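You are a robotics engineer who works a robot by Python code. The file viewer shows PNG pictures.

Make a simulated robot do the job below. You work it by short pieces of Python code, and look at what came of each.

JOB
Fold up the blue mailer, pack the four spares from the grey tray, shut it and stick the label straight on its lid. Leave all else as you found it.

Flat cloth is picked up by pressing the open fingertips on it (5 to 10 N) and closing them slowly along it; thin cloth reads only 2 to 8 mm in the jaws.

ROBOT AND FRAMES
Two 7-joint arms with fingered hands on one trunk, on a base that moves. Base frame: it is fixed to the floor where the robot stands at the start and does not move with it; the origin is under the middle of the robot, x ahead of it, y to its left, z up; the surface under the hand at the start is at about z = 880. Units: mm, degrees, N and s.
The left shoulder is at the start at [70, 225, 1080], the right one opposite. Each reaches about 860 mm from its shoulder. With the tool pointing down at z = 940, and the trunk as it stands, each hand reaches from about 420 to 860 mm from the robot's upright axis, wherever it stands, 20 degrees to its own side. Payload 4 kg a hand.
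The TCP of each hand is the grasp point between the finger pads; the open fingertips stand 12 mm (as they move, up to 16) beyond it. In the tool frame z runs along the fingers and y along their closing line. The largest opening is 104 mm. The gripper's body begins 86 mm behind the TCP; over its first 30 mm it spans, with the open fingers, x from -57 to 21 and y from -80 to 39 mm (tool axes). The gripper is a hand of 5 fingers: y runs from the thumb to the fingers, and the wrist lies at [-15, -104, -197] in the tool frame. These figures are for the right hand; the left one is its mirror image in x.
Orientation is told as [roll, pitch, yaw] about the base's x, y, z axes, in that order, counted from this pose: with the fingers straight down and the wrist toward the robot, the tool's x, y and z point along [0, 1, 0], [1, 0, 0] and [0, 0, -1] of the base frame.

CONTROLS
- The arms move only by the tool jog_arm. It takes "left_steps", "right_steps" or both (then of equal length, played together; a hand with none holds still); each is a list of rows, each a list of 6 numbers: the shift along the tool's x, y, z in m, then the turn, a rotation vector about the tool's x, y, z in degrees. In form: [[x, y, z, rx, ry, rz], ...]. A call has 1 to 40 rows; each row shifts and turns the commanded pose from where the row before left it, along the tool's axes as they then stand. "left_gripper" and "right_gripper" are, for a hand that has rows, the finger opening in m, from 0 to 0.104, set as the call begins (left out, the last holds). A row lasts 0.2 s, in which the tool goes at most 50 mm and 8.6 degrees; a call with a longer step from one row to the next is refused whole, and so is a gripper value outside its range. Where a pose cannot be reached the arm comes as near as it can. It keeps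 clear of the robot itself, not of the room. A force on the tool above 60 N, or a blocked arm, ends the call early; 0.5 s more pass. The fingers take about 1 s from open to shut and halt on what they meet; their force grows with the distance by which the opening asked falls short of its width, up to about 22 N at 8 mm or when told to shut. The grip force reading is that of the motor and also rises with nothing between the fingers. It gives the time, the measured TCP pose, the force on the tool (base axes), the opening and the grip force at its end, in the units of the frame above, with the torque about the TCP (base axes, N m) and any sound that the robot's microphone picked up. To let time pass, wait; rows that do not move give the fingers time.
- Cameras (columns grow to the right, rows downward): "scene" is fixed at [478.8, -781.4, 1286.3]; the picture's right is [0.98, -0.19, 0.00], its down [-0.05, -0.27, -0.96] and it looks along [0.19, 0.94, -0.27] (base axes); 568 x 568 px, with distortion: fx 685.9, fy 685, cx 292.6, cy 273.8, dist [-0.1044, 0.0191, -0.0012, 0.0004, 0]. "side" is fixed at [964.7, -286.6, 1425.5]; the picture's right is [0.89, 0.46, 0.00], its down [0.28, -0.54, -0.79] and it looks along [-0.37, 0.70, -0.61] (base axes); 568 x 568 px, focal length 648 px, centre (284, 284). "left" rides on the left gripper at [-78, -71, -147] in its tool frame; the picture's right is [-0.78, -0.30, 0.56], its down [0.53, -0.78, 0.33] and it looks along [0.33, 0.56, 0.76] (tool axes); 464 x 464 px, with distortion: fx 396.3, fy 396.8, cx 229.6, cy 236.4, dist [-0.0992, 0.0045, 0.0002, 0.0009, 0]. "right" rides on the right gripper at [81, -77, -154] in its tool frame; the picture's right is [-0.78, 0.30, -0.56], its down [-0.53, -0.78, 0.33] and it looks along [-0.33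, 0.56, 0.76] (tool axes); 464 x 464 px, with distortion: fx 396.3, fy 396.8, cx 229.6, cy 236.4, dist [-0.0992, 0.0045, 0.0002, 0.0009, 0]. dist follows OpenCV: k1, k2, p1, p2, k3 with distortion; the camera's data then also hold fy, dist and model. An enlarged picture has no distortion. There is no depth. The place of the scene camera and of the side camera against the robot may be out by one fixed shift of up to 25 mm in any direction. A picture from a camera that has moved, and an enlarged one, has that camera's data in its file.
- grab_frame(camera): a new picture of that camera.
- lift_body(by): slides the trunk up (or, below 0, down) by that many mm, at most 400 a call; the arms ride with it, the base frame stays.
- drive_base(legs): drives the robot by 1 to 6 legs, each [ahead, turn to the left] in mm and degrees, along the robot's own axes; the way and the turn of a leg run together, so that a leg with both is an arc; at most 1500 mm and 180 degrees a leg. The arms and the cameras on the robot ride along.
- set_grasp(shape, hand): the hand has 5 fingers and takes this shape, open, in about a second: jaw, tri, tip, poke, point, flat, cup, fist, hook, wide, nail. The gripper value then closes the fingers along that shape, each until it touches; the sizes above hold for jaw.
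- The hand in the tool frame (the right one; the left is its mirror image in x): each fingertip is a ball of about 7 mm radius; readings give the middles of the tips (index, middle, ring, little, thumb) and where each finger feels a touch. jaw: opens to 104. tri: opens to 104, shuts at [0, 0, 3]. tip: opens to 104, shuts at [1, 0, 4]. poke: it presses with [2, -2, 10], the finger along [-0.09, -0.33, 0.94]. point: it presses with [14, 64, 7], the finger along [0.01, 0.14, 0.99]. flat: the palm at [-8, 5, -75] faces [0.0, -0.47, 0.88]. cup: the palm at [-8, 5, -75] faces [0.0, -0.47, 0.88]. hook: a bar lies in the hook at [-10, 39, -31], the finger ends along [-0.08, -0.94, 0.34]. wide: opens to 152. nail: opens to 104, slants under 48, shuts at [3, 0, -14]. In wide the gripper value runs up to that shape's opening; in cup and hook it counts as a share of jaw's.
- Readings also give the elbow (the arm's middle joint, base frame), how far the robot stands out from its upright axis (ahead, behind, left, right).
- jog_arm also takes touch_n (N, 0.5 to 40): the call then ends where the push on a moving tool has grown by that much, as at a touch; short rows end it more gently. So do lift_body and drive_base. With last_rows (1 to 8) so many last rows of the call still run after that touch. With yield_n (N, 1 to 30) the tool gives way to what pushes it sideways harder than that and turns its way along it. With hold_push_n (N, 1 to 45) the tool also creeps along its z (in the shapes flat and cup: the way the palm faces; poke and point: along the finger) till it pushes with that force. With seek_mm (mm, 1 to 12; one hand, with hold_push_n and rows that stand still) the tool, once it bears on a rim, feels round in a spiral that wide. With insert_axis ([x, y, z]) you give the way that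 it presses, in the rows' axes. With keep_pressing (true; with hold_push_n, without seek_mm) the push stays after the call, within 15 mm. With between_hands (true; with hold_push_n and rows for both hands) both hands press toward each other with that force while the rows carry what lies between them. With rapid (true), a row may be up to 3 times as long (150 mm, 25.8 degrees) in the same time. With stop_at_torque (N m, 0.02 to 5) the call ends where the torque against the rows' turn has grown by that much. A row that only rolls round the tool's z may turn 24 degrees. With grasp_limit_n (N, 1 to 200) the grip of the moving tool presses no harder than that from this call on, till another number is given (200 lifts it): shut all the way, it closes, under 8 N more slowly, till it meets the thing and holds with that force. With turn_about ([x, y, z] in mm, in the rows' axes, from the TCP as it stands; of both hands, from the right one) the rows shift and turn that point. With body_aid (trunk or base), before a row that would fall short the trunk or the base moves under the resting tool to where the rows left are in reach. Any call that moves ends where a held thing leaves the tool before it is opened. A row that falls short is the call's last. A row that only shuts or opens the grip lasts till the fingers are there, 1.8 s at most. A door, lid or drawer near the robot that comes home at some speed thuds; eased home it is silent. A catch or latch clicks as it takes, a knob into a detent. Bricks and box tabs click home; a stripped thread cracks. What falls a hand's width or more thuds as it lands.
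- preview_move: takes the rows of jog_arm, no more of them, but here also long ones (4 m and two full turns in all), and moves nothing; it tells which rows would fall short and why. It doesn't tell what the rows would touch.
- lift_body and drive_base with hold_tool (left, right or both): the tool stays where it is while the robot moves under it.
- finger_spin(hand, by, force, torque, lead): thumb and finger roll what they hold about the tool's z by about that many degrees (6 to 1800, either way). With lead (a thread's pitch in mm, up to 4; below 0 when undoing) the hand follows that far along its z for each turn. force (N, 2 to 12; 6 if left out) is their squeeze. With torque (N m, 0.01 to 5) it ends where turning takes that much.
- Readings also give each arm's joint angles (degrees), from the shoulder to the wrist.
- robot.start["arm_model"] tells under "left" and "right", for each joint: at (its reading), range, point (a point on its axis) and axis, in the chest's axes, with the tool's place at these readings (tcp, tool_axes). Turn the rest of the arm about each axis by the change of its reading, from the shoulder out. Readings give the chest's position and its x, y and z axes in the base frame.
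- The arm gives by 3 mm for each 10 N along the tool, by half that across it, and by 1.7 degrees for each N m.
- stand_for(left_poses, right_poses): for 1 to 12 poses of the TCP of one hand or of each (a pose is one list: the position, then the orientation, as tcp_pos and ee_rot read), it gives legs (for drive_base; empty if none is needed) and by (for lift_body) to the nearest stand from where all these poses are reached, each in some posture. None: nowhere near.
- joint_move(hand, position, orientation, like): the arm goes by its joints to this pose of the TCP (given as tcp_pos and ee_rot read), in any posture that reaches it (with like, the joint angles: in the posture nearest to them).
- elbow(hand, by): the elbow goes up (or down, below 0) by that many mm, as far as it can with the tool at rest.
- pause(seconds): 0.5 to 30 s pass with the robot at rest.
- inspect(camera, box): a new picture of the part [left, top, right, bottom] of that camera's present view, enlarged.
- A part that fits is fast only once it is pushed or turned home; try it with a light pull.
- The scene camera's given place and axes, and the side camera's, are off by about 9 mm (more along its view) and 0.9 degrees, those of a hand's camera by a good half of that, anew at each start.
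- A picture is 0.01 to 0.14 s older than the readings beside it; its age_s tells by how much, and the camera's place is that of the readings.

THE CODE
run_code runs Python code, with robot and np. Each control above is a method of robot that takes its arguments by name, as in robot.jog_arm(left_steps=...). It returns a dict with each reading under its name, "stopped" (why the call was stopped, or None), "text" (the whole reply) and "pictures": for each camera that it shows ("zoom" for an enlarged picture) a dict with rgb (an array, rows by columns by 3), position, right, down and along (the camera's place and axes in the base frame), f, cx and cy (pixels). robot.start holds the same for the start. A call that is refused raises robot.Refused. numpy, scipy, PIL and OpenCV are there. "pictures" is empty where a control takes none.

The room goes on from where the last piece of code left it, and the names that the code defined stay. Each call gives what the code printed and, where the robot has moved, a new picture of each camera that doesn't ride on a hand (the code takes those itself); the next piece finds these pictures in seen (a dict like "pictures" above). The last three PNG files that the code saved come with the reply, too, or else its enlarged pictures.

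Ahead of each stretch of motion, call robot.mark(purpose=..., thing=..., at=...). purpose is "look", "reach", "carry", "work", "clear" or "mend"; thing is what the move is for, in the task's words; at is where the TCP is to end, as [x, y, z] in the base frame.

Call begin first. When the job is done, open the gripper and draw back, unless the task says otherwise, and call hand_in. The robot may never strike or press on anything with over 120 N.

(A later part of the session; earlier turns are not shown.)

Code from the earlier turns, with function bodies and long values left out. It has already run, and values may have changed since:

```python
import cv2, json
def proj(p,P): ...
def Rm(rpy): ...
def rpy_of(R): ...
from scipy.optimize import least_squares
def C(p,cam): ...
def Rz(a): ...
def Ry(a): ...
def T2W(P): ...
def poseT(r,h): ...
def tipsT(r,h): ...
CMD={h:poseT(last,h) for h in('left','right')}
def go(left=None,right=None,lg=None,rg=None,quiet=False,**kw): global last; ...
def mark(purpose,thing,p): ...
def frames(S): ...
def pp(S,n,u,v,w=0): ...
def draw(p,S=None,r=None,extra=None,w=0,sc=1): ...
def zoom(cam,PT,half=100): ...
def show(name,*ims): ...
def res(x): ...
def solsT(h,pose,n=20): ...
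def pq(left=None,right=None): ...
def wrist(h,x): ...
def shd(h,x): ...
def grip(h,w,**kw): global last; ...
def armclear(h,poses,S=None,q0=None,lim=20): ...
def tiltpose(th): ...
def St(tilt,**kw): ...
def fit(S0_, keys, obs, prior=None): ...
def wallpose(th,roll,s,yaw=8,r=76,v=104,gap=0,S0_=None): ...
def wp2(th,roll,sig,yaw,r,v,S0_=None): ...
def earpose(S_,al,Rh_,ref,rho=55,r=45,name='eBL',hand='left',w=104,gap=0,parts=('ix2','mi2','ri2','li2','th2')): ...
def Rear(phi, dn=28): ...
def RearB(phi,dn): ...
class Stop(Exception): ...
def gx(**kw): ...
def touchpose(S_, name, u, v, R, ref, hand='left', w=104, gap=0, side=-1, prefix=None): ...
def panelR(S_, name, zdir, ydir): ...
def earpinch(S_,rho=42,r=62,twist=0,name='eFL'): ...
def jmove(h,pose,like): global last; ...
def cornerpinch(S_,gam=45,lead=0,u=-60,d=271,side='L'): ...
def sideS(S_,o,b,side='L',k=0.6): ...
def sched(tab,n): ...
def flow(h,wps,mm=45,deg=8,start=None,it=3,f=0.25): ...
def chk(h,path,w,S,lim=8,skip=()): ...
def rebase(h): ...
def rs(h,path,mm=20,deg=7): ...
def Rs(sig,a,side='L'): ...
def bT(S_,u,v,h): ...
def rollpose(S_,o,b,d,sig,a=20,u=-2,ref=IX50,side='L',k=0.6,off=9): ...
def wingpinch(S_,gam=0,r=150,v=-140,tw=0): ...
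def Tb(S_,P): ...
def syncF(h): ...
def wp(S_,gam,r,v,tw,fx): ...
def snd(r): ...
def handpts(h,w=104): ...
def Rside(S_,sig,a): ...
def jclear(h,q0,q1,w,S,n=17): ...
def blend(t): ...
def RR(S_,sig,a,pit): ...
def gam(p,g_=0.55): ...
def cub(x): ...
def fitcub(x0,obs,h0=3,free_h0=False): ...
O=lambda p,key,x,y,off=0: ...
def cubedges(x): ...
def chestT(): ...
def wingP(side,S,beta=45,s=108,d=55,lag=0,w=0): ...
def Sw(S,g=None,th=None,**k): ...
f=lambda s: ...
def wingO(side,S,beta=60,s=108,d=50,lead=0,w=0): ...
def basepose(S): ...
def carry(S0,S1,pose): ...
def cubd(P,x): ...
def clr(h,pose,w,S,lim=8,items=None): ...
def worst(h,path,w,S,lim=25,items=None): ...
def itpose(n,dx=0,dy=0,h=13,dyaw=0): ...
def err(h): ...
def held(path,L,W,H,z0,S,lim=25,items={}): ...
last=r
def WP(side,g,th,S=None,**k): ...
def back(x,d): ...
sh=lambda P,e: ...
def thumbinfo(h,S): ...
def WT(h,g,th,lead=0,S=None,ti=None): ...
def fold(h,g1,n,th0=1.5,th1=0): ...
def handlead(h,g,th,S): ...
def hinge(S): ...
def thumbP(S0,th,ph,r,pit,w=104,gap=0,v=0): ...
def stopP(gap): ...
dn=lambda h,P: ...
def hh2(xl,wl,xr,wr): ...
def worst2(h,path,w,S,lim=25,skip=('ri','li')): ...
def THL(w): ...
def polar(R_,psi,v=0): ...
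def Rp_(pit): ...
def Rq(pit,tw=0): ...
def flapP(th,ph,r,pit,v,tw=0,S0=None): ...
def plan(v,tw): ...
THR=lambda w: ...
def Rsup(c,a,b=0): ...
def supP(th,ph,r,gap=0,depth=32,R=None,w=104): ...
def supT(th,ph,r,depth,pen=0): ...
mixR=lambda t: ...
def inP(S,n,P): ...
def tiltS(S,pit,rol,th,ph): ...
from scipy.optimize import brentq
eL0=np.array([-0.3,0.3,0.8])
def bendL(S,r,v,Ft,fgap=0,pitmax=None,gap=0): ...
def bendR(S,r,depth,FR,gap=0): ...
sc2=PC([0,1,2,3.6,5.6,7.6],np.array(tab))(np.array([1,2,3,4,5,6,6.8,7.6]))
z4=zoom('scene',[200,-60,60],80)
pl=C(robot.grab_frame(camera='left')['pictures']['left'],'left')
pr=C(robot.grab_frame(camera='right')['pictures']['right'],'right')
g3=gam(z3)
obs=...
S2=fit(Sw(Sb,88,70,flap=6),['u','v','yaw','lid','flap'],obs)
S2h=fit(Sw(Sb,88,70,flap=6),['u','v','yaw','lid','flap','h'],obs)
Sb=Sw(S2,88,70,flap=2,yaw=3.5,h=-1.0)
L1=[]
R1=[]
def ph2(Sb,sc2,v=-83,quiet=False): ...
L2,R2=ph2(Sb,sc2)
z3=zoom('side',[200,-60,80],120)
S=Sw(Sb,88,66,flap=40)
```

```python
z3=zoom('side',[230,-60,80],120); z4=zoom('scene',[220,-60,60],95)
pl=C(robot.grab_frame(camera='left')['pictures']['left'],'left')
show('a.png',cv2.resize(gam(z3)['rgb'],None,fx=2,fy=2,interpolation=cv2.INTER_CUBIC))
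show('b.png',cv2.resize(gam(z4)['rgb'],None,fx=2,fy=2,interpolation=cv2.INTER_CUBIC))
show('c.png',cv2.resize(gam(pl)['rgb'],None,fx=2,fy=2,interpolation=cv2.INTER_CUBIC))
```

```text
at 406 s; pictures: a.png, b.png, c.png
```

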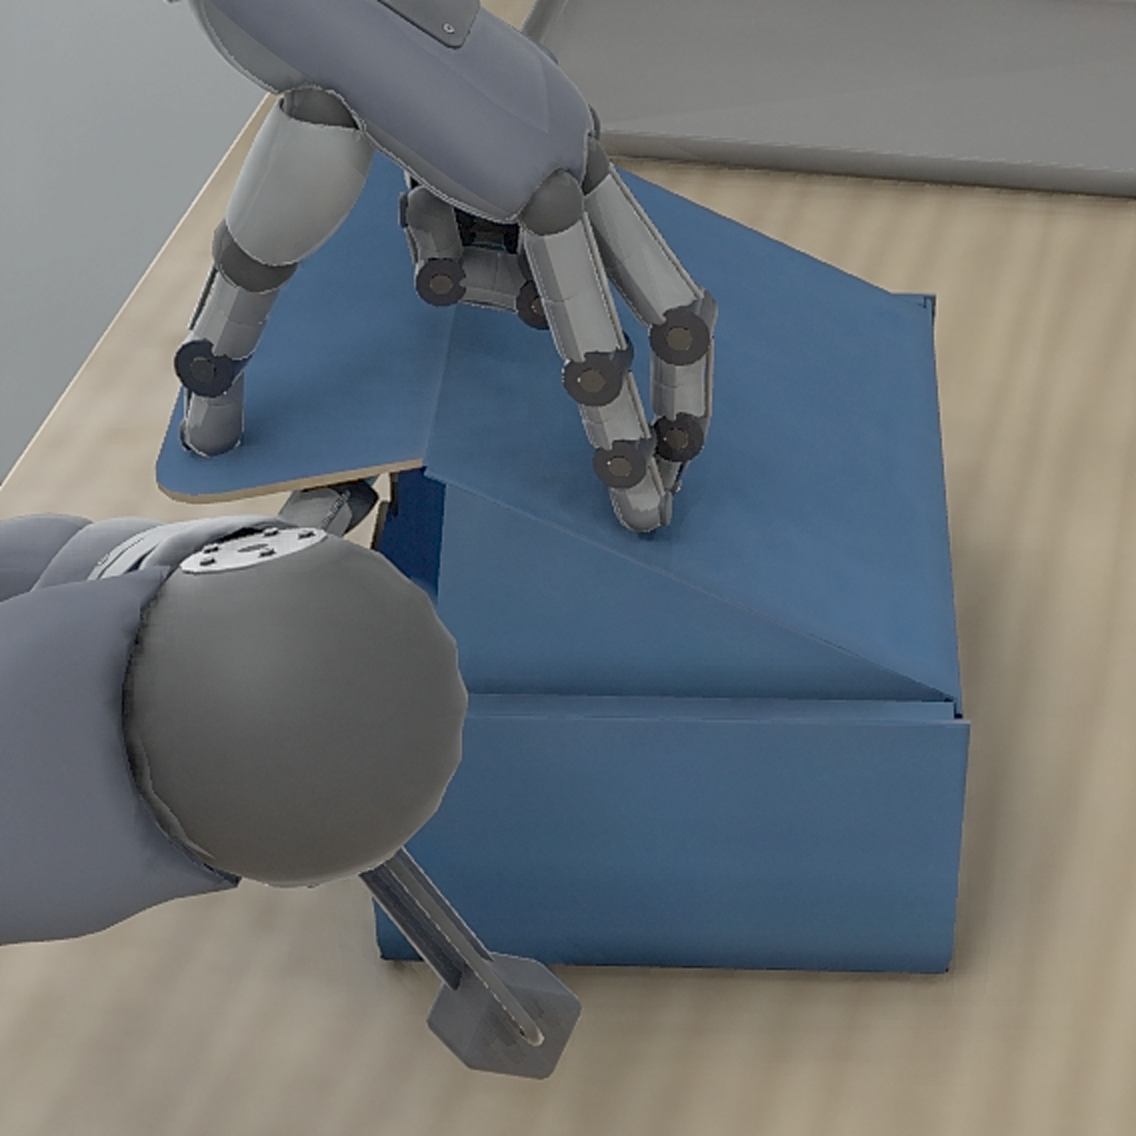

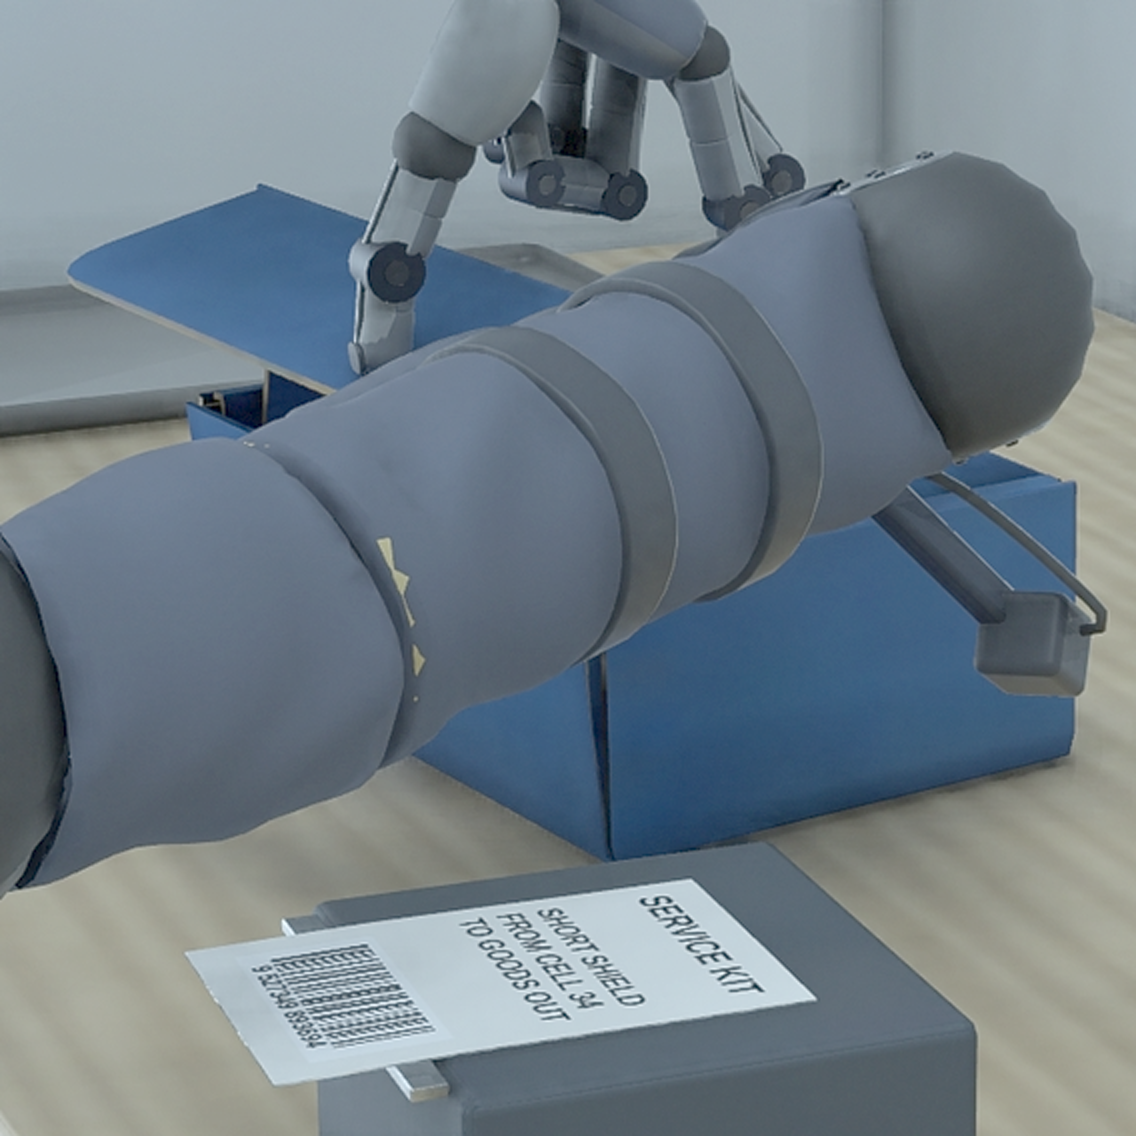

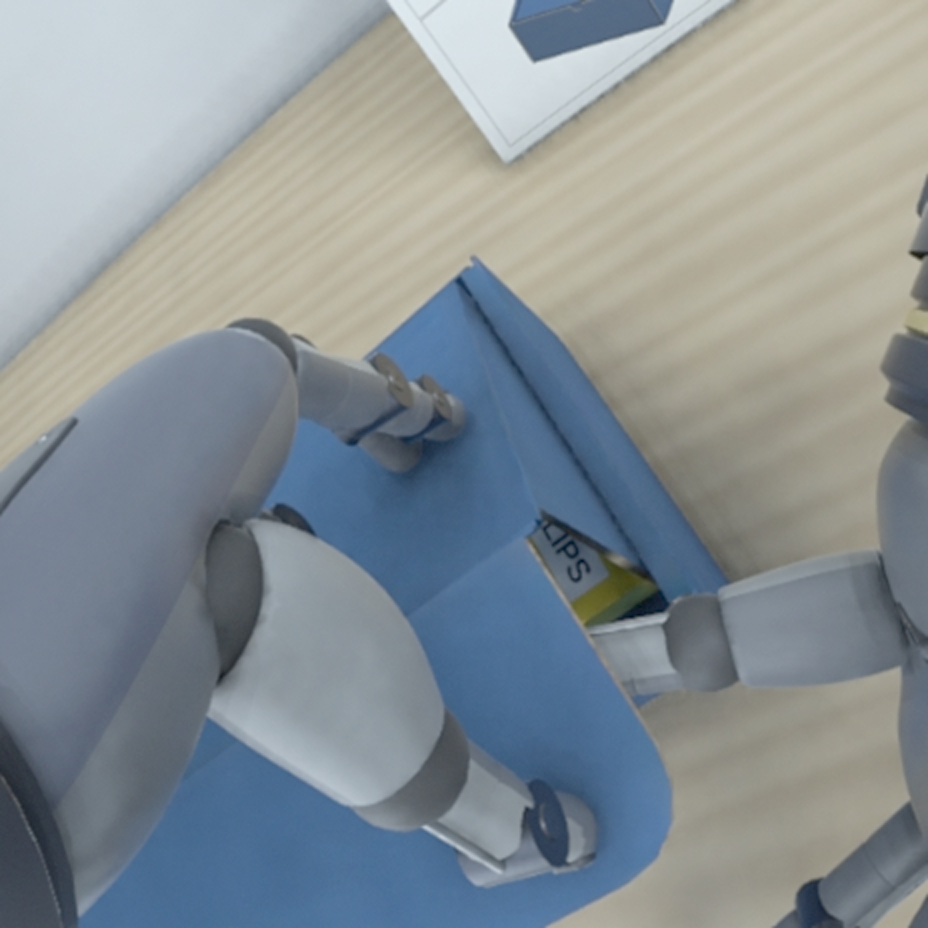

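```python
obs=[(z3,'outR',79.9,-121.9,949/2,971/2),(z3,'outR',-79.9,-121.9,381/2,959/2),(z3,'outR',79.9,-204.5,969/2,723/2),(z3,'lid',313.87,-110.9,425/2,472/2),(z3,'lid',160.39,-110.9,957/2,700/2),(z3,'back',160.39,119.4,933/2,297/2),
     (z3,'flap',384,-99.5,163/2,492/2),(z4,'outR',-79.9,-121.9,610/2,860/2),(z4,'outR',79.9,-121.9,1070/2,754/2),(z4,'outR',79.9,-204.5,1075/2,482/2),(z4,'flap',389.9,85.6,70/2,277/2),(z4,'outL',-79.9,204.5,187/2,404/2),(z4,'lid',313.87,110.9,260/2,187/2)]
S3=fit(Sw(Sb,88,70,flap=25),['u','v','yaw','lid','flap','h','pitch','roll'],obs)
for u_,v_ in[(-78.5,-122),(-78.5,122),(78,-122),(78,122)]: print(pp(S3,'base',u_,v_,0).round(1))
def digits(S):
  for h in('left','right'):
    T_=tipsT(last,h); print(h,[inP(S,'flap',p).round(1)-[313.87,0,0] for p in T_[[4]]],[inP(S,'lid',p).round(1)-[313.87,0,0] for p in T_[:2]] if h=='left' else '')
digits(S3)
show('a.png',draw(gam(z3),S3,last),draw(gam(z4),S3,last))
```

```text
{'u': 253.7, 'v': -16.0, 'yaw': 8.2, 'lid': 65.0, 'flap': 35.2, 'h': 1.7, 'pitch': 1.4, 'roll': 0.1} res 3.3
[ 193.4 -148.     1.1]
[158.6  93.5   1.4]
[ 348.3 -125.6    4.8]
[313.5 115.9   5.1]
left [array([ 60.4, -77.4,  -2.5])] [array([-58.7, -95.4,  -6.1]), array([-61.1, -76.9,  -5.7])]
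right [array([ 22.2, -70.1,  20.3])]
at 406 s; pictures: a.png
```

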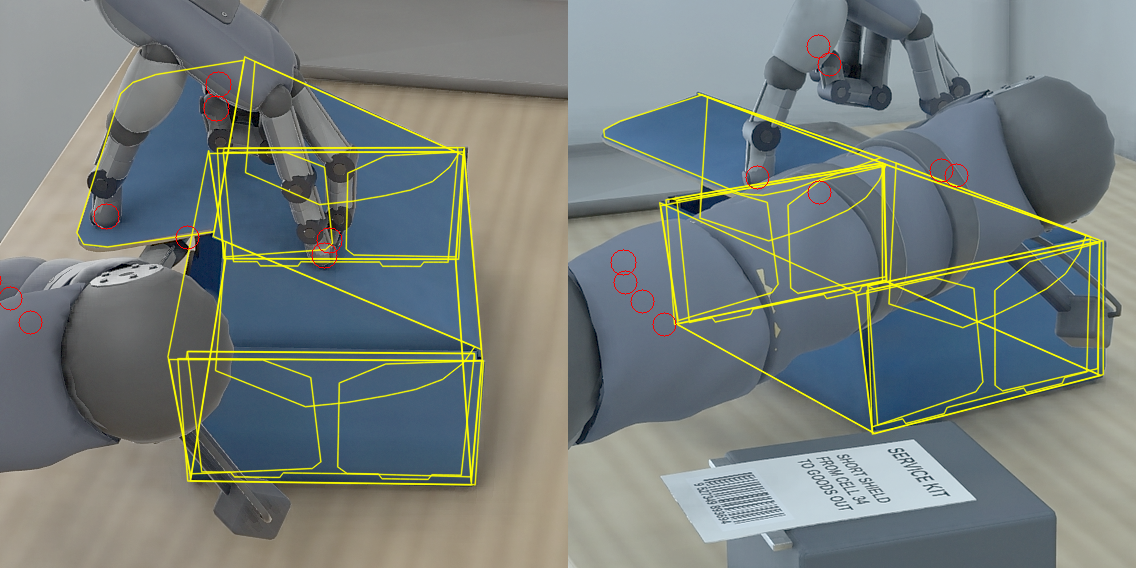

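```python
def fitd(S0_,keys,obs,cons,prior=None):
    def f(x):
        S_=dict(S0_); S_.update(zip(keys,x)); r=[]
        for p,n,u,v,px,py in obs:
            P=T2W(pp(S_,n,u,v,0.0)); r+=list((proj(p,P)-[px,py])*np.linalg.norm(P-p['position'])/p['f'])
        r+=[w*(inP(S_,n,P)[2]-d) for n,P,d,w in cons]
        return np.r_[r,[(xi-S0_.get(k,0))*(prior or {}).get(k,0.02) for k,xi in zip(keys,x)]]
    s=least_squares(f,[S0_.get(k,0) for k in keys]); S_=dict(S0_); S_.update({k:float(v) for k,v in zip(keys,s.x)})
    print({k:round(S_[k],1) for k in keys},'res',np.abs(s.fun[:2*len(obs)]).max().round(1),s.fun[2*len(obs):2*len(obs)+len(cons)].round(1)); return S_
TL=tipsT(last,'left'); TR=tipsT(last,'right')
S3=fitd(S3,['u','v','yaw','lid','flap','h','pitch','roll'],obs,[('flap',TL[4],-8.9,1),('lid',TL[1],-9.3,1),('flap',TR[4],12,1)])
digits(S3)
show('a.png',draw(gam(z3),S3,last),draw(gam(z4),S3,last))
a=bendL(S3,59,-78,7.9); print(a[0][0],a[1:],CMD['left'][0],rpy_of(CMD['left'][1])); b=bendR(S3,20,35,11.1); print(b[0][0],CMD['right'][0])
```

```text
{'u': 254.5, 'v': -12.4, 'yaw': 7.9, 'lid': 65.9, 'flap': 34.6, 'h': 0.5, 'pitch': 1.5, 'roll': 0.4} res 3.0 [2.3 1.  4.5]
left [array([ 59.4, -80.6,  -6.6])] [array([-57.5, -98.1,  -8.9]), array([-59.9, -79.6,  -8.3])]
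right [array([ 21.3, -73.2,  16.5])] 
[205.  -99.7 138.4] (-5.742628789817329, np.float64(-2.1316282072803006e-14), np.float64(-61.71136021971125)) [ 202.1 -105.4  135.2] [0.  3.9 3.5]
[ 133.8 -105.2  112.9] [ 133.8 -102.3  108.3]
at 406 s; pictures: a.png
```

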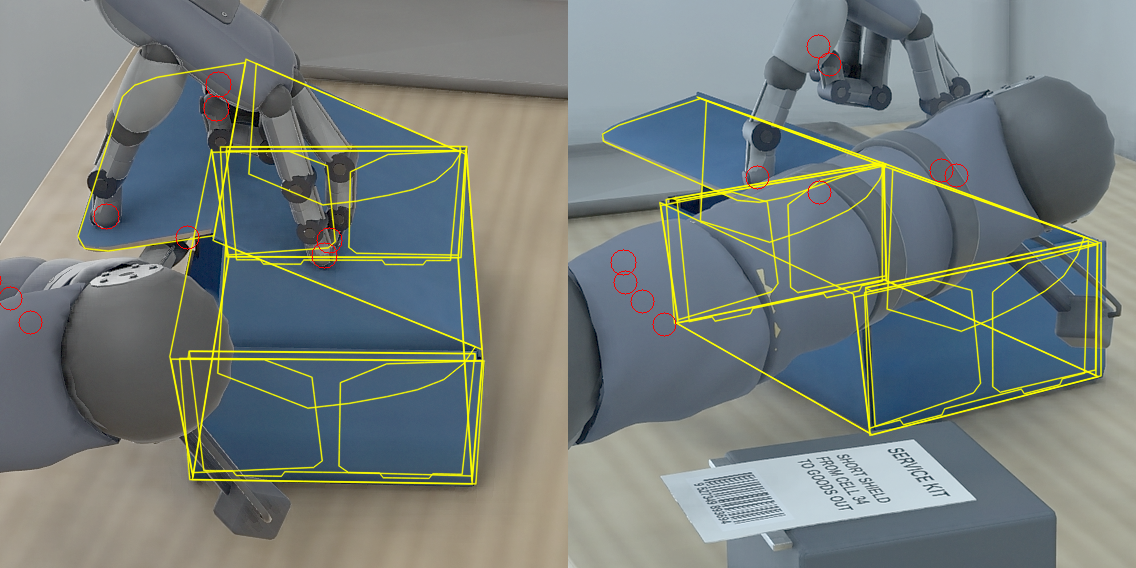

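```python
def st(th,ph,pit): 
    S=Sw(S3,88,th,flap=ph,pitch=pit,roll=0); S['h']=78.5*np.sin(np.radians(pit))-1.5; return S
a0=bendL(st(65.9,34.6,1.5),59.4,-80,7.9); b0=bendR(st(65.9,34.6,1.5),21,33,11)[0]
L3=[];R3=[]
tab=[(64.5,43,1.2,58.3,21,7.9,10.5),(63,52,1,57.2,21,7.9,10),(61.5,61,0.8,56,21.5,8,9.8),(60,70,0.6,55,22.5,8.3,9.8),(58.5,78,0.5,54,24,9,10)]
for th,ph,pit,r_,rR,Ft,FR in tab:
    S=st(th,ph,pit); a=bendL(S,r_,-80,Ft); b,bx=bendR(S,rR,33,FR)
    dR=Rz(3.5)@Ry(-(a[1]-a0[1]))@Rz(-3.5)
    xl=(CMD['left'][0]+a[0][0]-a0[0][0],dR@CMD['left'][1]); xr=(CMD['right'][0]+b[0]-b0[0],CMD['right'][1]); L3.append(xl); R3.append(xr)
    print(th,ph,xl[0].round(1),rpy_of(xl[1]).round(1),round(a[3]),xr[0].round(1),{k:v[:2] for k,v in clr('right',bx,104,S,15).items()},{k:v[:2] for k,v in worst2('left',[a[0]],104,S,14,skip=('ix','mi','th')).items()})
print(armclear('right',R3,None,lim=40))
```

```text
64.5 43 [ 206.9 -104.8  133.6] [-0.   2.3  3.5] -65 [ 137.2 -101.9  108. ] {'flap': (0, 'th1')} {'lid': (2, np.str_('ri2'))}
63 52 [ 212.7 -104.   131.9] [-0.   0.9  3.5] -69 [ 141.2 -101.3  107.8] {'flap': (0, 'th1'), 'wR': (12, 'th1')} {'lid': (3, np.str_('ri2'))}
61.5 61 [ 219.5 -103.   130. ] [0.  0.2 3.5] -75 [ 145.3 -100.7  107.9] {'flap': (0, 'th1'), 'wR': (8, 'th1')} {'lid': (3, np.str_('ri2'))}
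60 70 [ 227.  -102.   127.9] [-0.  -0.   3.5] -82 [ 149.7 -100.1  108. ] {'flap': (0, 'th1'), 'wR': (4, 'th1')} {'lid': (3, np.str_('ri2'))}
58.5 78 [ 234.7 -100.9  126.1] [0.  0.7 3.5] -89 [153.5 -99.6 108.5] {'flap': (0, 'th1'), 'wR': (0, 'th1')} {'lid': (3, np.str_('ri2')), 'flap': (10, np.str_('th0'))}
{}
at 406 s; pictures: none, as the robot has not moved
```

```python
mark('work','front flap of the mailer',L3[-1][0])
r=go(left=L3,right=R3)
z3=zoom('side',[230,-60,80],120); z4=zoom('scene',[220,-60,60],95)
pl=C(robot.grab_frame(camera='left')['pictures']['left'],'left')
S=st(58.5,78,0.5)
show('a.png',draw(gam(z3),S,last),draw(gam(z4),S,last))
show('b.png',cv2.resize(gam(z3)['rgb'],None,fx=2,fy=2,interpolation=cv2.INTER_CUBIC))
show('c.png',cv2.resize(gam(z4)['rgb'],None,fx=2,fy=2,interpolation=cv2.INTER_CUBIC))
print(last['left_torque'],last['left_fingertips'],last['right_fingertips'])
```

```text
left p [ 232.8 -103.1  133.1] rpy [-0.3  1.2  3.2] cmd-err [-1.9 -2.2  7. ] 0.7 F [-5.5 -1.7 14.5] w 96.3 g 0.1 q [ 86.   1. -88.  81.  50. -86.  84.]
right p [ 155.3 -100.   105.3] rpy [ -86.8   33.6 -176.6] cmd-err [ 1.8 -0.4 -3.2] 1.4 F [  6.    2.8 -14.3] w 103.4 g 0.1 q [ 47.  32. -42.  71. -61. 104. -26.]
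  | left_touch: [[-9.0, 55.7, 7.5], [7.1, 58.2, 9.8], -, -, [-1.8, -59.8, 3.5]]
  | right_touch: [-, -, -, -, [-3.7, -52.7, -24.6]]
  | left joints allow a turn about the tool's z of: [130.0, -60.0]
  | right joints allow a turn about the tool's z of: [270.0, -150.0]
[-0.14, 0.39, 0.09] [[-8.6, 59.3, 2.7], [8.4, 59.1, 3.8], [25.4, -6.2, -54.9], [36.9, -8.0, -63.1], [-1.0, -62.4, 0.2]] [[6.5, 58.2, 2.9], [-11.2, 59.1, 4.3], [-27.1, 60.2, -0.2], [-42.4, 56.4, -17.6], [0.7, -62.8, 1.1]]
at 408 s; pictures: scene, side, a.png, b.png, c.png
```

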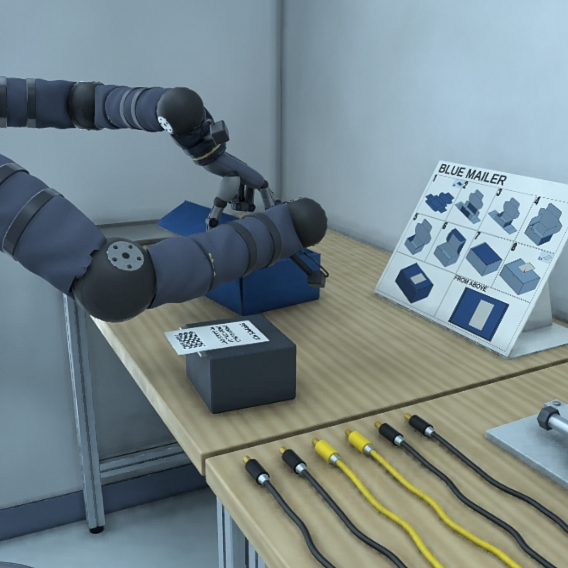

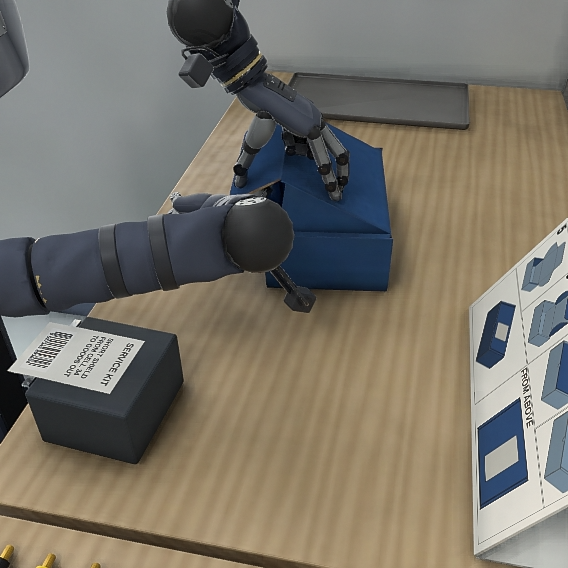

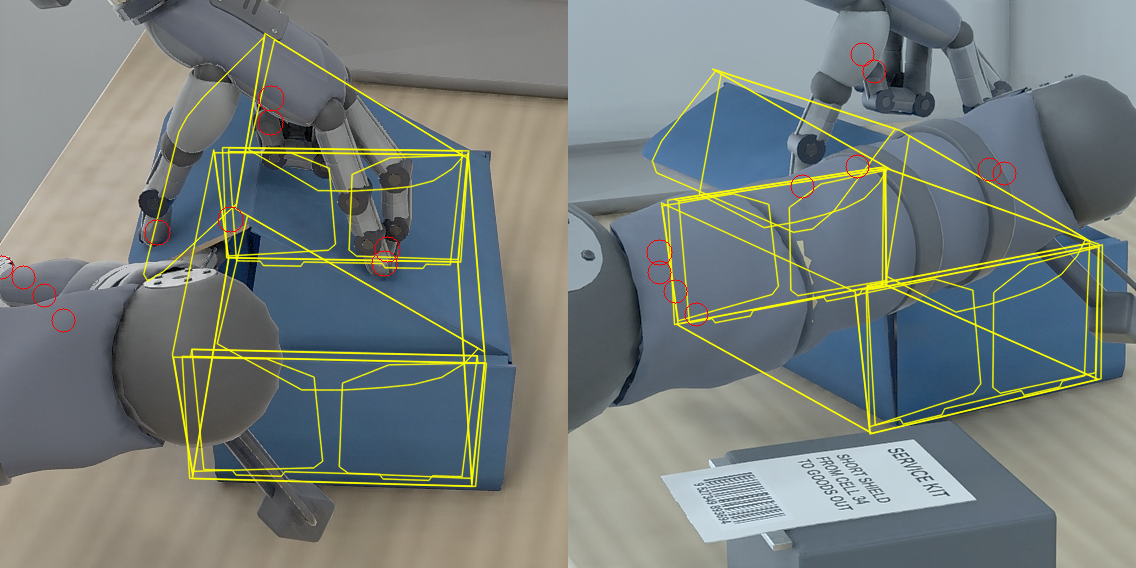

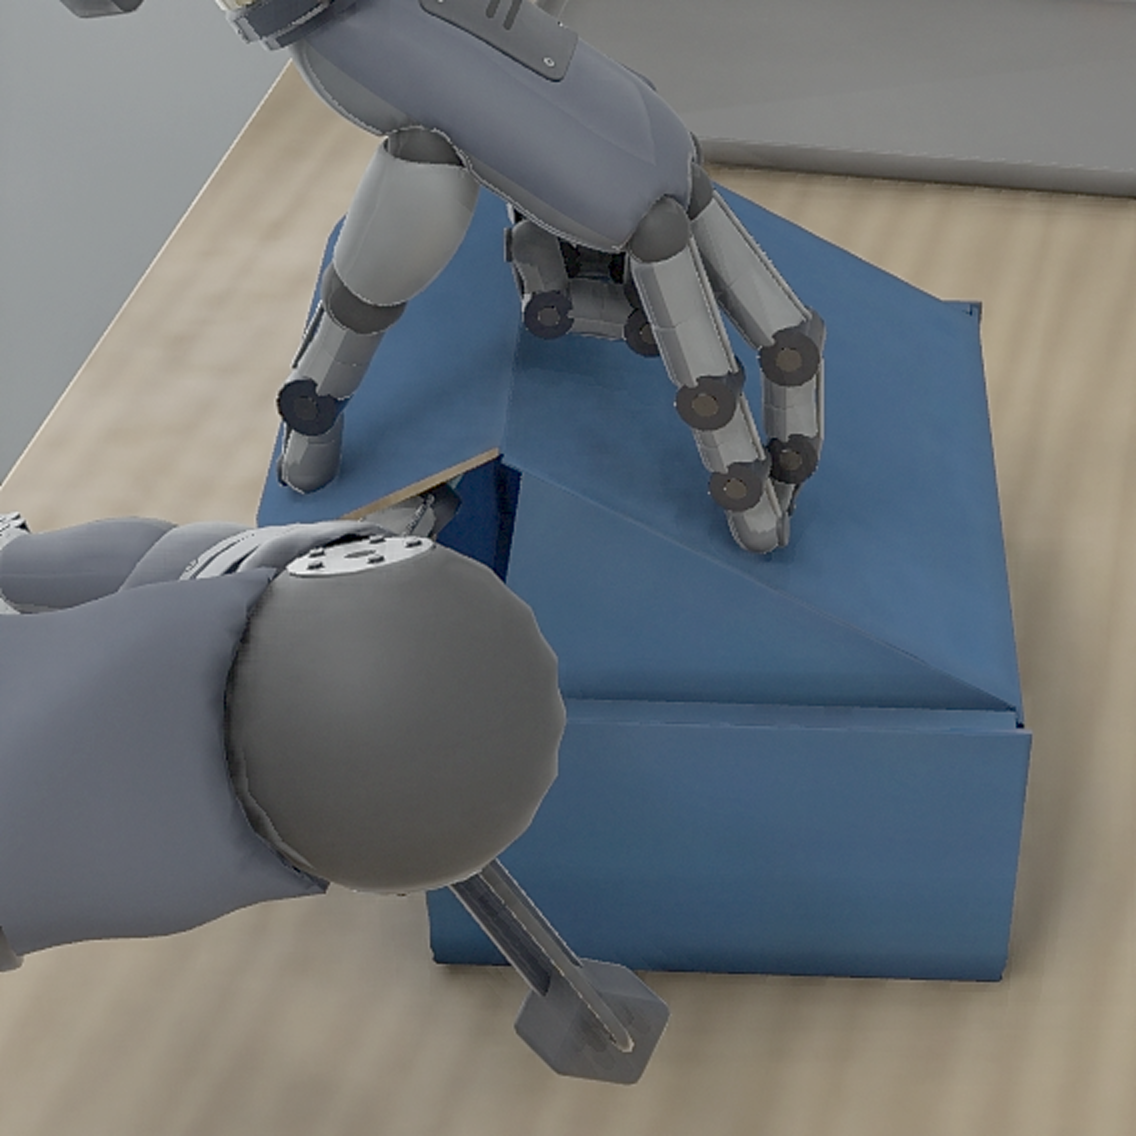

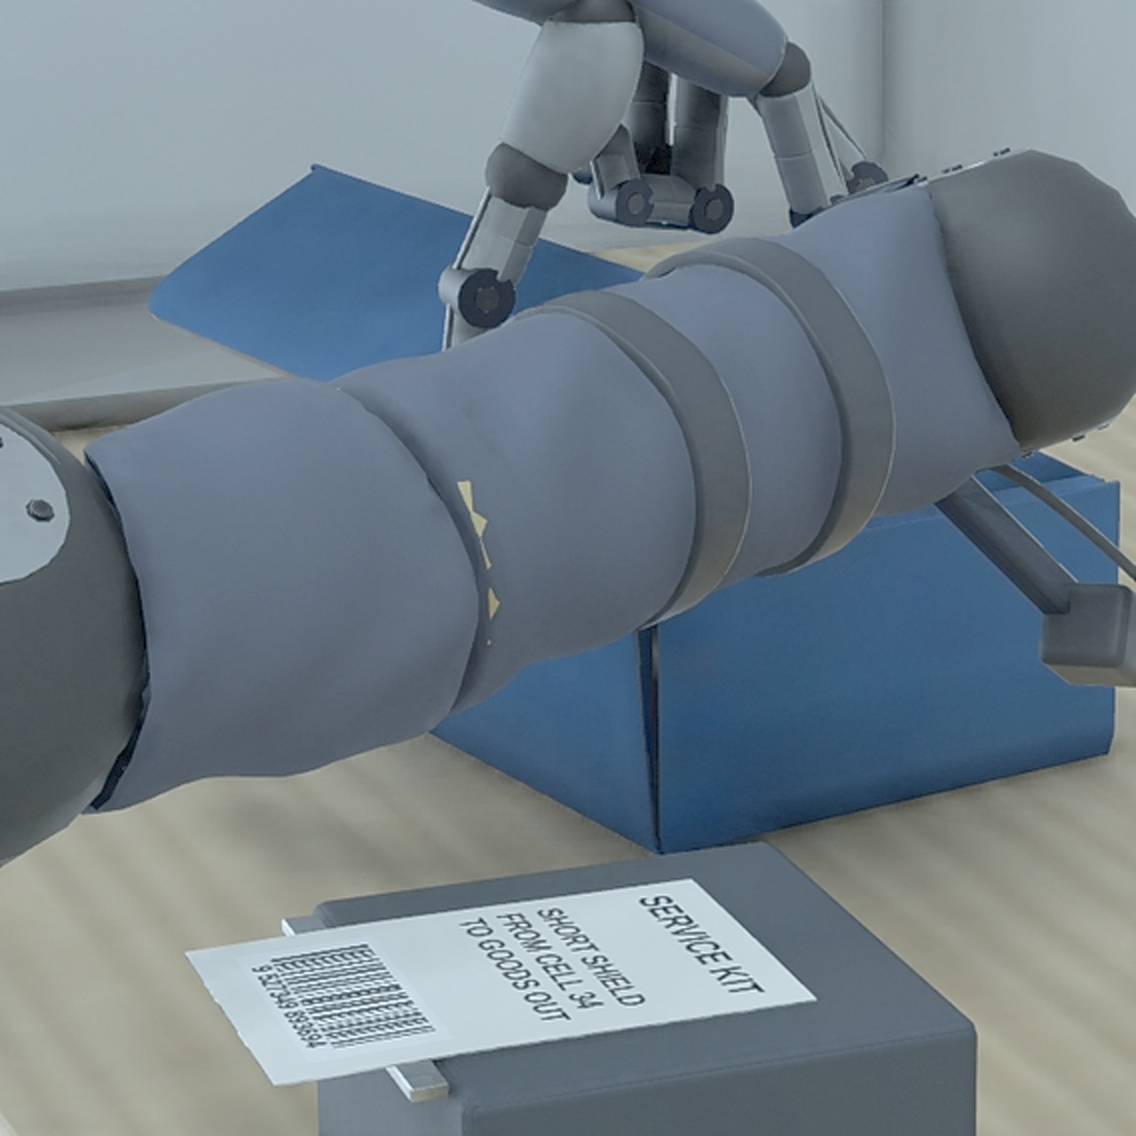

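```python
obs=[(z3,'outR',79.9,-121.9,1003/2,979/2),(z3,'outR',-79.9,-121.9,433/2,963/2),(z3,'outR',79.9,-204.5,1031/2,736/2),(z3,'lid',313.87,-110.9,502/2,461/2),(z3,'lid',160.39,-110.9,1018/2,710/2),(z3,'back',160.39,119.4,979/2,304/2),
     (z3,'flap',370,-106,345/2,517/2),(z4,'outR',-79.9,-121.9,660/2,853/2),(z4,'outR',79.9,-121.9,1112/2,754/2),(z4,'outR',79.9,-204.5,1119/2,483/2),(z4,'flap',389.9,85.6,151/2,312/2),(z4,'lid',313.87,110.9,314/2,166/2)]
TL=tipsT(last,'left'); TR=tipsT(last,'right')
S4=fitd(S3,['u','v','yaw','lid','flap','h','pitch','roll'],obs[:6]+obs[7:],[('flap',TL[4],-8.9,1),('lid',TL[1],-8.8,1)])
digits(S4)
show('a.png',draw(gam(z3),S4,last),draw(gam(z4),S4,last))
show('b.png',draw(gam(pl),S4,last,sc=2))
x=poseT(last,'right'); print(inP(S4,'flap',x[0]+x[1]@[-3.7,-52.7,-24.6])-[313.87,0,0])
```

```text
{'u': 268.4, 'v': -13.0, 'yaw': 8.4, 'lid': 63.7, 'flap': 53.8, 'h': 0.9, 'pitch': 0.3, 'roll': 0.6} res 2.2 [2.6 0.5]
left [array([ 55.9, -77.9,  -6.3])] [array([-71.5, -96.5,  -8.9]), array([-73.3, -79.6,  -8.3])]
right [array([ 19.1, -71.7,   6.6])] 
[ 31.7 -96.    0.8]
at 408 s; pictures: a.png, b.png
```

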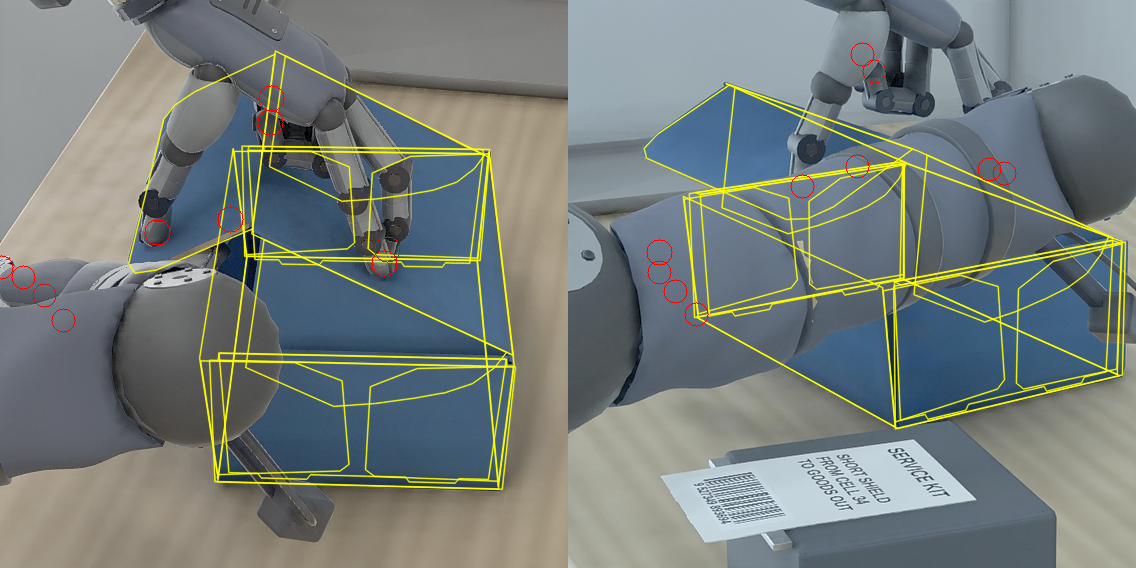

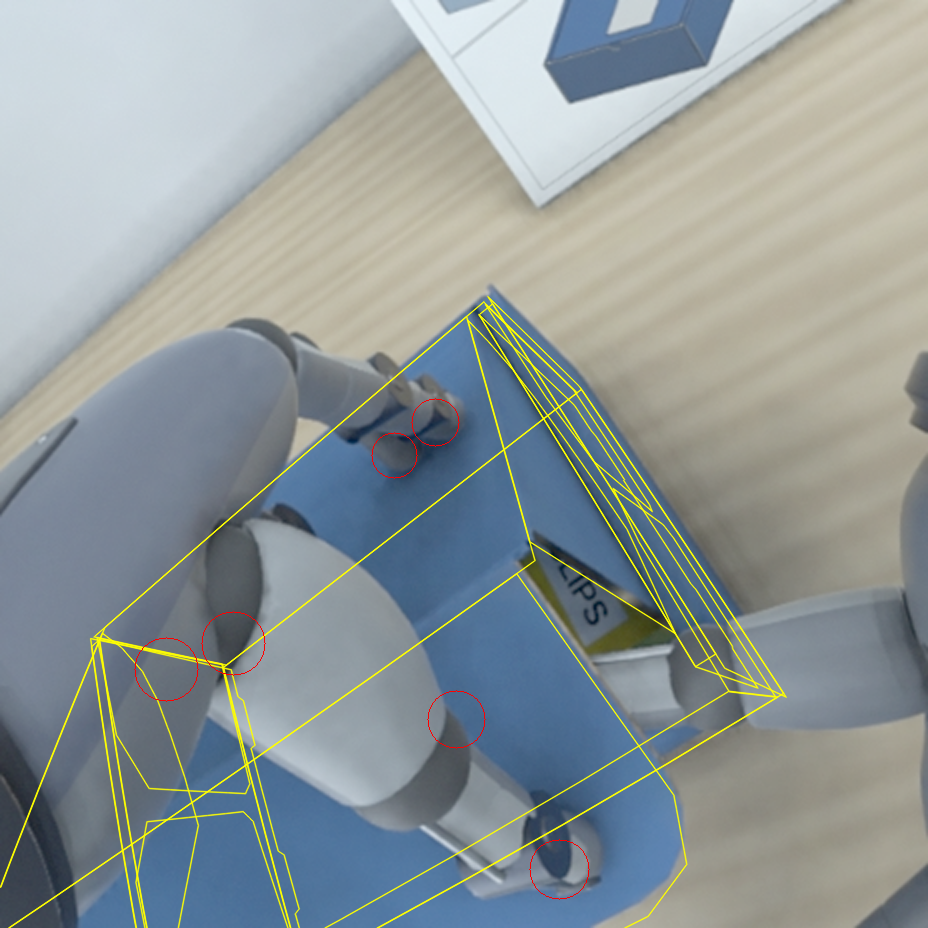

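```python
def st4(th,ph): return Sw(S4,88,th,flap=ph)
xr0=poseT(last,'right'); lk=np.array([0,-56.,-27]); c_lk=inP(S4,'flap',xr0[0]+xr0[1]@lk); print(c_lk-[313.87,0,0])
def nrm(S): return -frames(S)['flap'][0][:,2]
a0=bendL(st4(63.7,53.8),55.9,-78,11.5); print(a0[0][0],a0[1:],CMD['left'][0],rpy_of(CMD['left'][1]))
L4=[];R4=[]
for th,ph,r_,drR,Ft,fg in[(62.7,60,55.7,0,12.5,0.5),(61.5,67,55.4,0,13.5,1),(60.3,74,55,0,14.5,1),(59,81,54.5,0,15.5,1)]:
    S=st4(th,ph); a=bendL(S,r_,-78,Ft,fg); dR=Rz(3.5)@Ry(-(a[1]-a0[1]))@Rz(-3.5)
    xl=(CMD['left'][0]+a[0][0]-a0[0][0],dR@CMD['left'][1])
    pr_=pp(S,'flap',c_lk[0]+drR,c_lk[1],c_lk[2]); d=pr_-pp(S4,'flap',*c_lk)+0.3*(nrm(S)*(Ft+2)-nrm(S4)*15.5)
    xr=(CMD['right'][0]+d,CMD['right'][1]); L4.append(xl); R4.append(xr)
    xa=(xr0[0]+pr_-pp(S4,'flap',*c_lk),xr0[1])
    print(th,ph,xl[0].round(1),rpy_of(xl[1]).round(1),round(a[3]),xr[0].round(1),{k:v[:2] for k,v in clr('right',xa,104,S,15).items()},{k:v[:2] for k,v in worst2('left',[a[0]],104,S,14,skip=('ix','mi','th','ri','li')).items()})
print(CMD['right'][0])
```

```text
[ 28.2 -99.    3.8]
[234.5 -98.9 132.6] (-2.800562199240056, np.float64(1.4210854715202004e-14), np.float64(-73.34484806147)) [ 234.7 -100.9  126.1] [0.  0.7 3.5]
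62.7 60 [ 239.2 -100.2  124.7] [ 0.  -0.3  3.5] -77 [156.1 -99.2 108.5] {'lid': (15, 'th2'), 'flap': (-9, 'th1')} {}
61.5 67 [245.1 -99.3 123.2] [ 0.  -1.   3.5] -82 [159.  -98.8 109.2] {'flap': (-10, 'th1')} {}
60.3 74 [251.7 -98.3 121.4] [ 0.  -0.9  3.5] -89 [162.1 -98.3 110. ] {'flap': (-10, 'th1'), 'wR': (12, 'th1')} {'lid': (11, np.str_('th0')), 'flap': (9, np.str_('th0'))}
59 81 [259.  -97.3 119.6] [ 0.  -0.2  3.5] -96 [165.6 -97.8 111.1] {'flap': (-10, 'th1'), 'wR': (9, 'th1')} {'lid': (3, np.str_('th0')), 'flap': (3, np.str_('th0'))}
[153.5 -99.6 108.5]
at 408 s; pictures: none, as the robot has not moved
```

```python
def bendW(S,r,v,Ft,w,fgap=0,pitmax=None,gap=0):
    Rf,_=frames(S)['flap']; n=-Rf[:,2]; Rl,tl=frames(S)['lid']; T0=np.array([0.3,-(w/2+7.5),2.8]); M0=np.array([7.5,w/2+7.1,4.5])
    def pose(pit):
        R=Rz(S['yaw'])@Ry(-pit)@Rm([0,0,0]); f=R.T@n*Ft; th=T0+np.array([0.3*f[0],0.8*f[1],0])
        return (pp(S,'flap',313.87+r,v,-(8.9+gap))-R@th,R)
    def g(pit):
        x=pose(pit); return -((x[0]+x[1]@M0-tl)@Rl[:,2])-9.3-fgap
    pit=brentq(g,-45,45) if pitmax is None else pitmax
    x=pose(pit); f=x[1].T@n*Ft
    return (x[0]-x[1]@(f*[0.2,0.2,0.3])-eL0,x[1]),pit,g(pit),inP(S,'lid',x[0]+x[1]@M0)[0]-313.87
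a0=bendW(st4(63.7,53.8),55.9,-78,11.5,104); CL0=CMD['left']; CR0=CMD['right']
def step(th,ph,r_,Ft,w,fg):
    S=st4(th,ph); a=bendW(S,r_,-78,Ft,w,fg); dR=Rz(3.5)@Ry(-(a[1]-a0[1]))@Rz(-3.5)
    xl=(CL0[0]+a[0][0]-a0[0][0],dR@CL0[1])
    pr_=pp(S,'flap',*c_lk); d=pr_-pp(S4,'flap',*c_lk)+0.3*(nrm(S)*(Ft+2)-nrm(S4)*15.5)
    xr=(CR0[0]+d,CR0[1])
    print(th,ph,w,xl[0].round(1),rpy_of(xl[1]).round(1),round(a[3]),xr[0].round(1),{k:v[:2] for k,v in worst2('left',[a[0]],w,S,20,skip=('ix','mi','th','ri','li')).items()})
    return xl,xr
A=[step(62.7,60,55.7,12.5,95,0.5),step(61.3,68,55.4,13.5,95,0.5)]
B=[step(60.2,74,55,14.5,85,0.5),step(59,81,54.5,15.5,85,0.5)]
mark('work','front flap of the mailer',A[-1][0][0])
r=go(left=[x[0] for x in A],right=[x[1] for x in A],lg=95)
z3=zoom('side',[230,-60,80],120); z4=zoom('scene',[220,-60,60],95)
S=st4(61.3,68)
show('a.png',draw(gam(z3),S,last),draw(gam(z4),S,last))
print(last['left_torque'],last['left_fingertips'],last['right_fingertips'])
```

```text
62.7 60 95 [ 234.3 -100.9  127.3] [ 0.  -2.7  3.5] -66 [156.1 -99.2 108.5] {}
61.3 68 95 [240.8 -99.9 125.6] [ 0.  -3.3  3.5] -72 [159.5 -98.7 109.3] {'flap': (19, np.str_('th0'))}
60.2 74 85 [240.9 -99.9 127.6] [ 0.  -6.7  3.5] -65 [162.2 -98.3 110.2] {'flap': (19, np.str_('th0'))}
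59 81 85 [248.1 -98.9 126.1] [ 0.  -6.3  3.5] -71 [165.6 -97.8 111.1] {'lid': (16, np.str_('th0')), 'flap': (14, np.str_('th0'))}
left p [ 238.8 -101.8  131.5] rpy [-0.4 -2.4  3.3] cmd-err [-2.  -1.8  5.9] 1.0 F [-4.1 -2.6 11.7] w 92.1 g 0.0 q [ 86.   2. -90.  82.  47. -86.  86.]
right p [158.5 -97.1 105.4] rpy [ -87.2   34.  -176.8] cmd-err [-1.   1.7 -3.9] 1.2 F [  3.7   1.4 -11. ] w 101.5 g 0.1 q [ 48.  31. -43.  70. -61. 104. -27.]
  | left_touch: [[-10.0, 49.7, 9.2], [6.3, 52.1, 10.5], -, -, [2.1, -59.6, 5.5]]
  | right_touch: [-, -, -, -, [1.3, -47.4, -31.2]]
  | left joints allow a turn about the tool's z of: [130.0, -60.0]
  | right joints allow a turn about the tool's z of: [270.0, -150.0]
[-0.15, 0.42, 0.14] [[-9.1, 52.8, 3.6], [9.2, 52.9, 3.2], [25.4, -6.2, -54.9], [36.9, -8.0, -63.1], [0.8, -61.4, -0.1]] [[6.5, 58.2, 2.9], [-11.2, 59.1, 4.3], [-27.1, 60.2, -0.2], [-42.4, 56.4, -17.6], [5.6, -66.6, -1.5]]
at 409 s; pictures: scene, side, a.png
```

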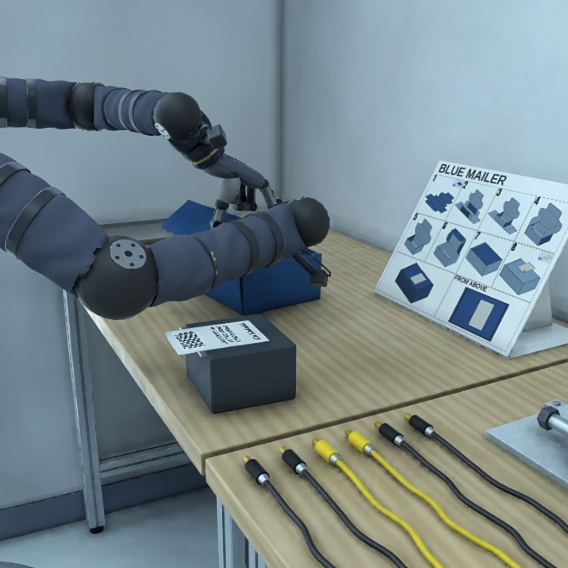

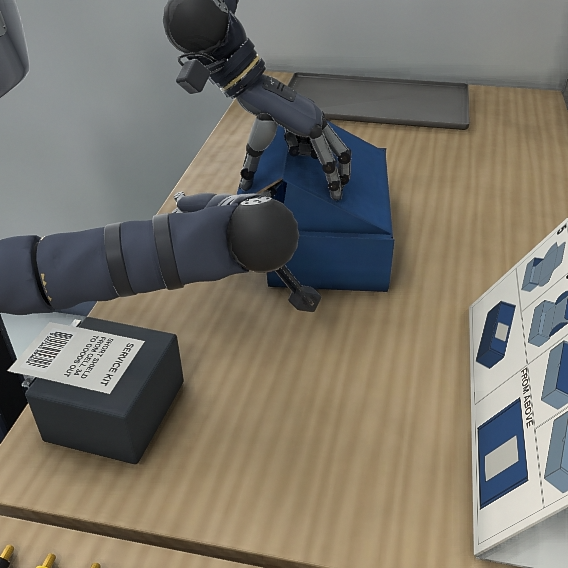

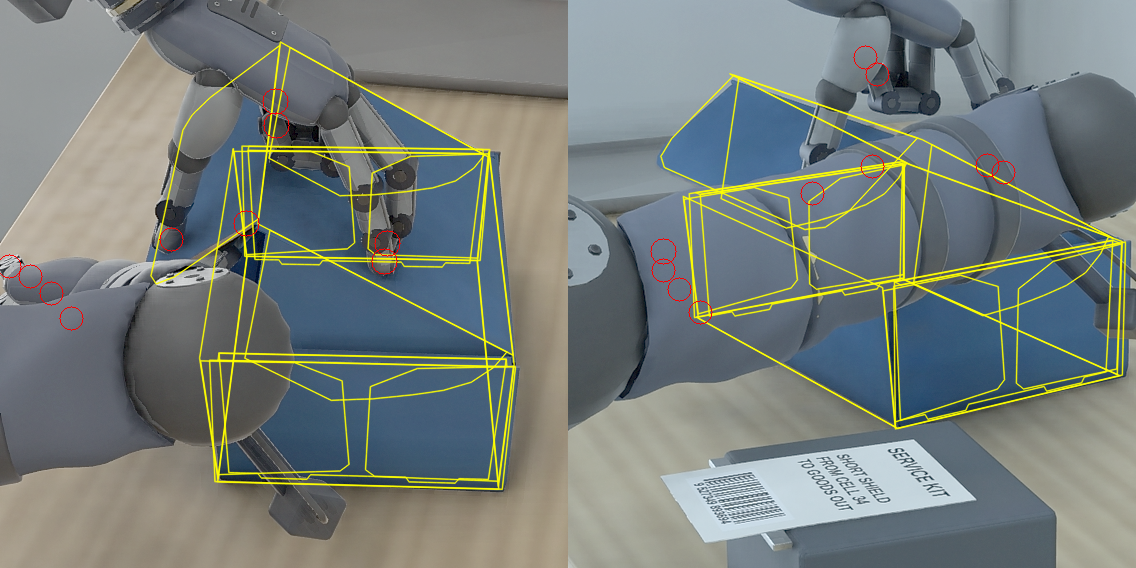

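```python
LB=[(B[0][0][0]+[2,0,0],B[0][0][1]),(B[1][0][0]+[3,0,0],B[1][0][1])]; RB=[(B[0][1][0]+[-1,0,1],B[0][1][1]),(B[1][1][0]+[-2,0,2],B[1][1][1])]
mark('work','front flap of the mailer',LB[-1][0])
r=go(left=LB,right=RB,lg=85)
z3=zoom('side',[230,-60,80],120); z4=zoom('scene',[220,-60,60],95); pl=C(robot.grab_frame(camera='left')['pictures']['left'],'left')
S=st4(59,81)
show('a.png',draw(gam(z3),S,last),draw(gam(z4),S,last))
show('b.png',cv2.resize(gam(z3)['rgb'],None,fx=2,fy=2,interpolation=cv2.INTER_CUBIC))
show('c.png',cv2.resize(gam(z4)['rgb'],None,fx=2,fy=2,interpolation=cv2.INTER_CUBIC))
print(last['left_torque'],last['left_fingertips'],last['right_fingertips'])
```

```text
left p [247.9 -99.7 132. ] rpy [-0.3 -4.9  3.1] cmd-err [-3.2 -0.9  5.9] 1.5 F [-8.7 -0.1 13. ] w 91.6 g 5.1 q [ 86.   2. -91.  82.  45. -84.  87.]
right p [165.8 -96.8 109.7] rpy [ -87.4   33.8 -176.9] cmd-err [ 2.2  1.1 -3.4] 1.4 F [  8.7   0.5 -13.4] w 100.7 g 0.0 q [ 49.  31. -43.  68. -61. 104. -27.]
  | left_touch: [[-8.9, 48.2, 9.6], [8.8, 46.1, 10.7], -, -, [2.5, -62.3, 4.1]]
  | right_touch: [-, -, -, -, [2.4, -43.4, -31.8]]
  | left joints allow a turn about the tool's z of: [130.0, -60.0]
  | right joints allow a turn about the tool's z of: [270.0, -150.0]
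[-0.28, 0.7, 0.03] [[-9.6, 51.3, 4.4], [9.1, 49.5, 3.7], [24.6, -6.4, -58.6], [35.9, -7.7, -65.4], [0.8, -63.9, -0.1]] [[6.5, 58.2, 2.9], [-11.2, 59.1, 4.3], [-27.1, 60.2, -0.2], [-42.4, 56.4, -17.6], [9.1, -62.7, -0.9]]
at 410 s; pictures: scene, side, a.png, b.png, c.png
```

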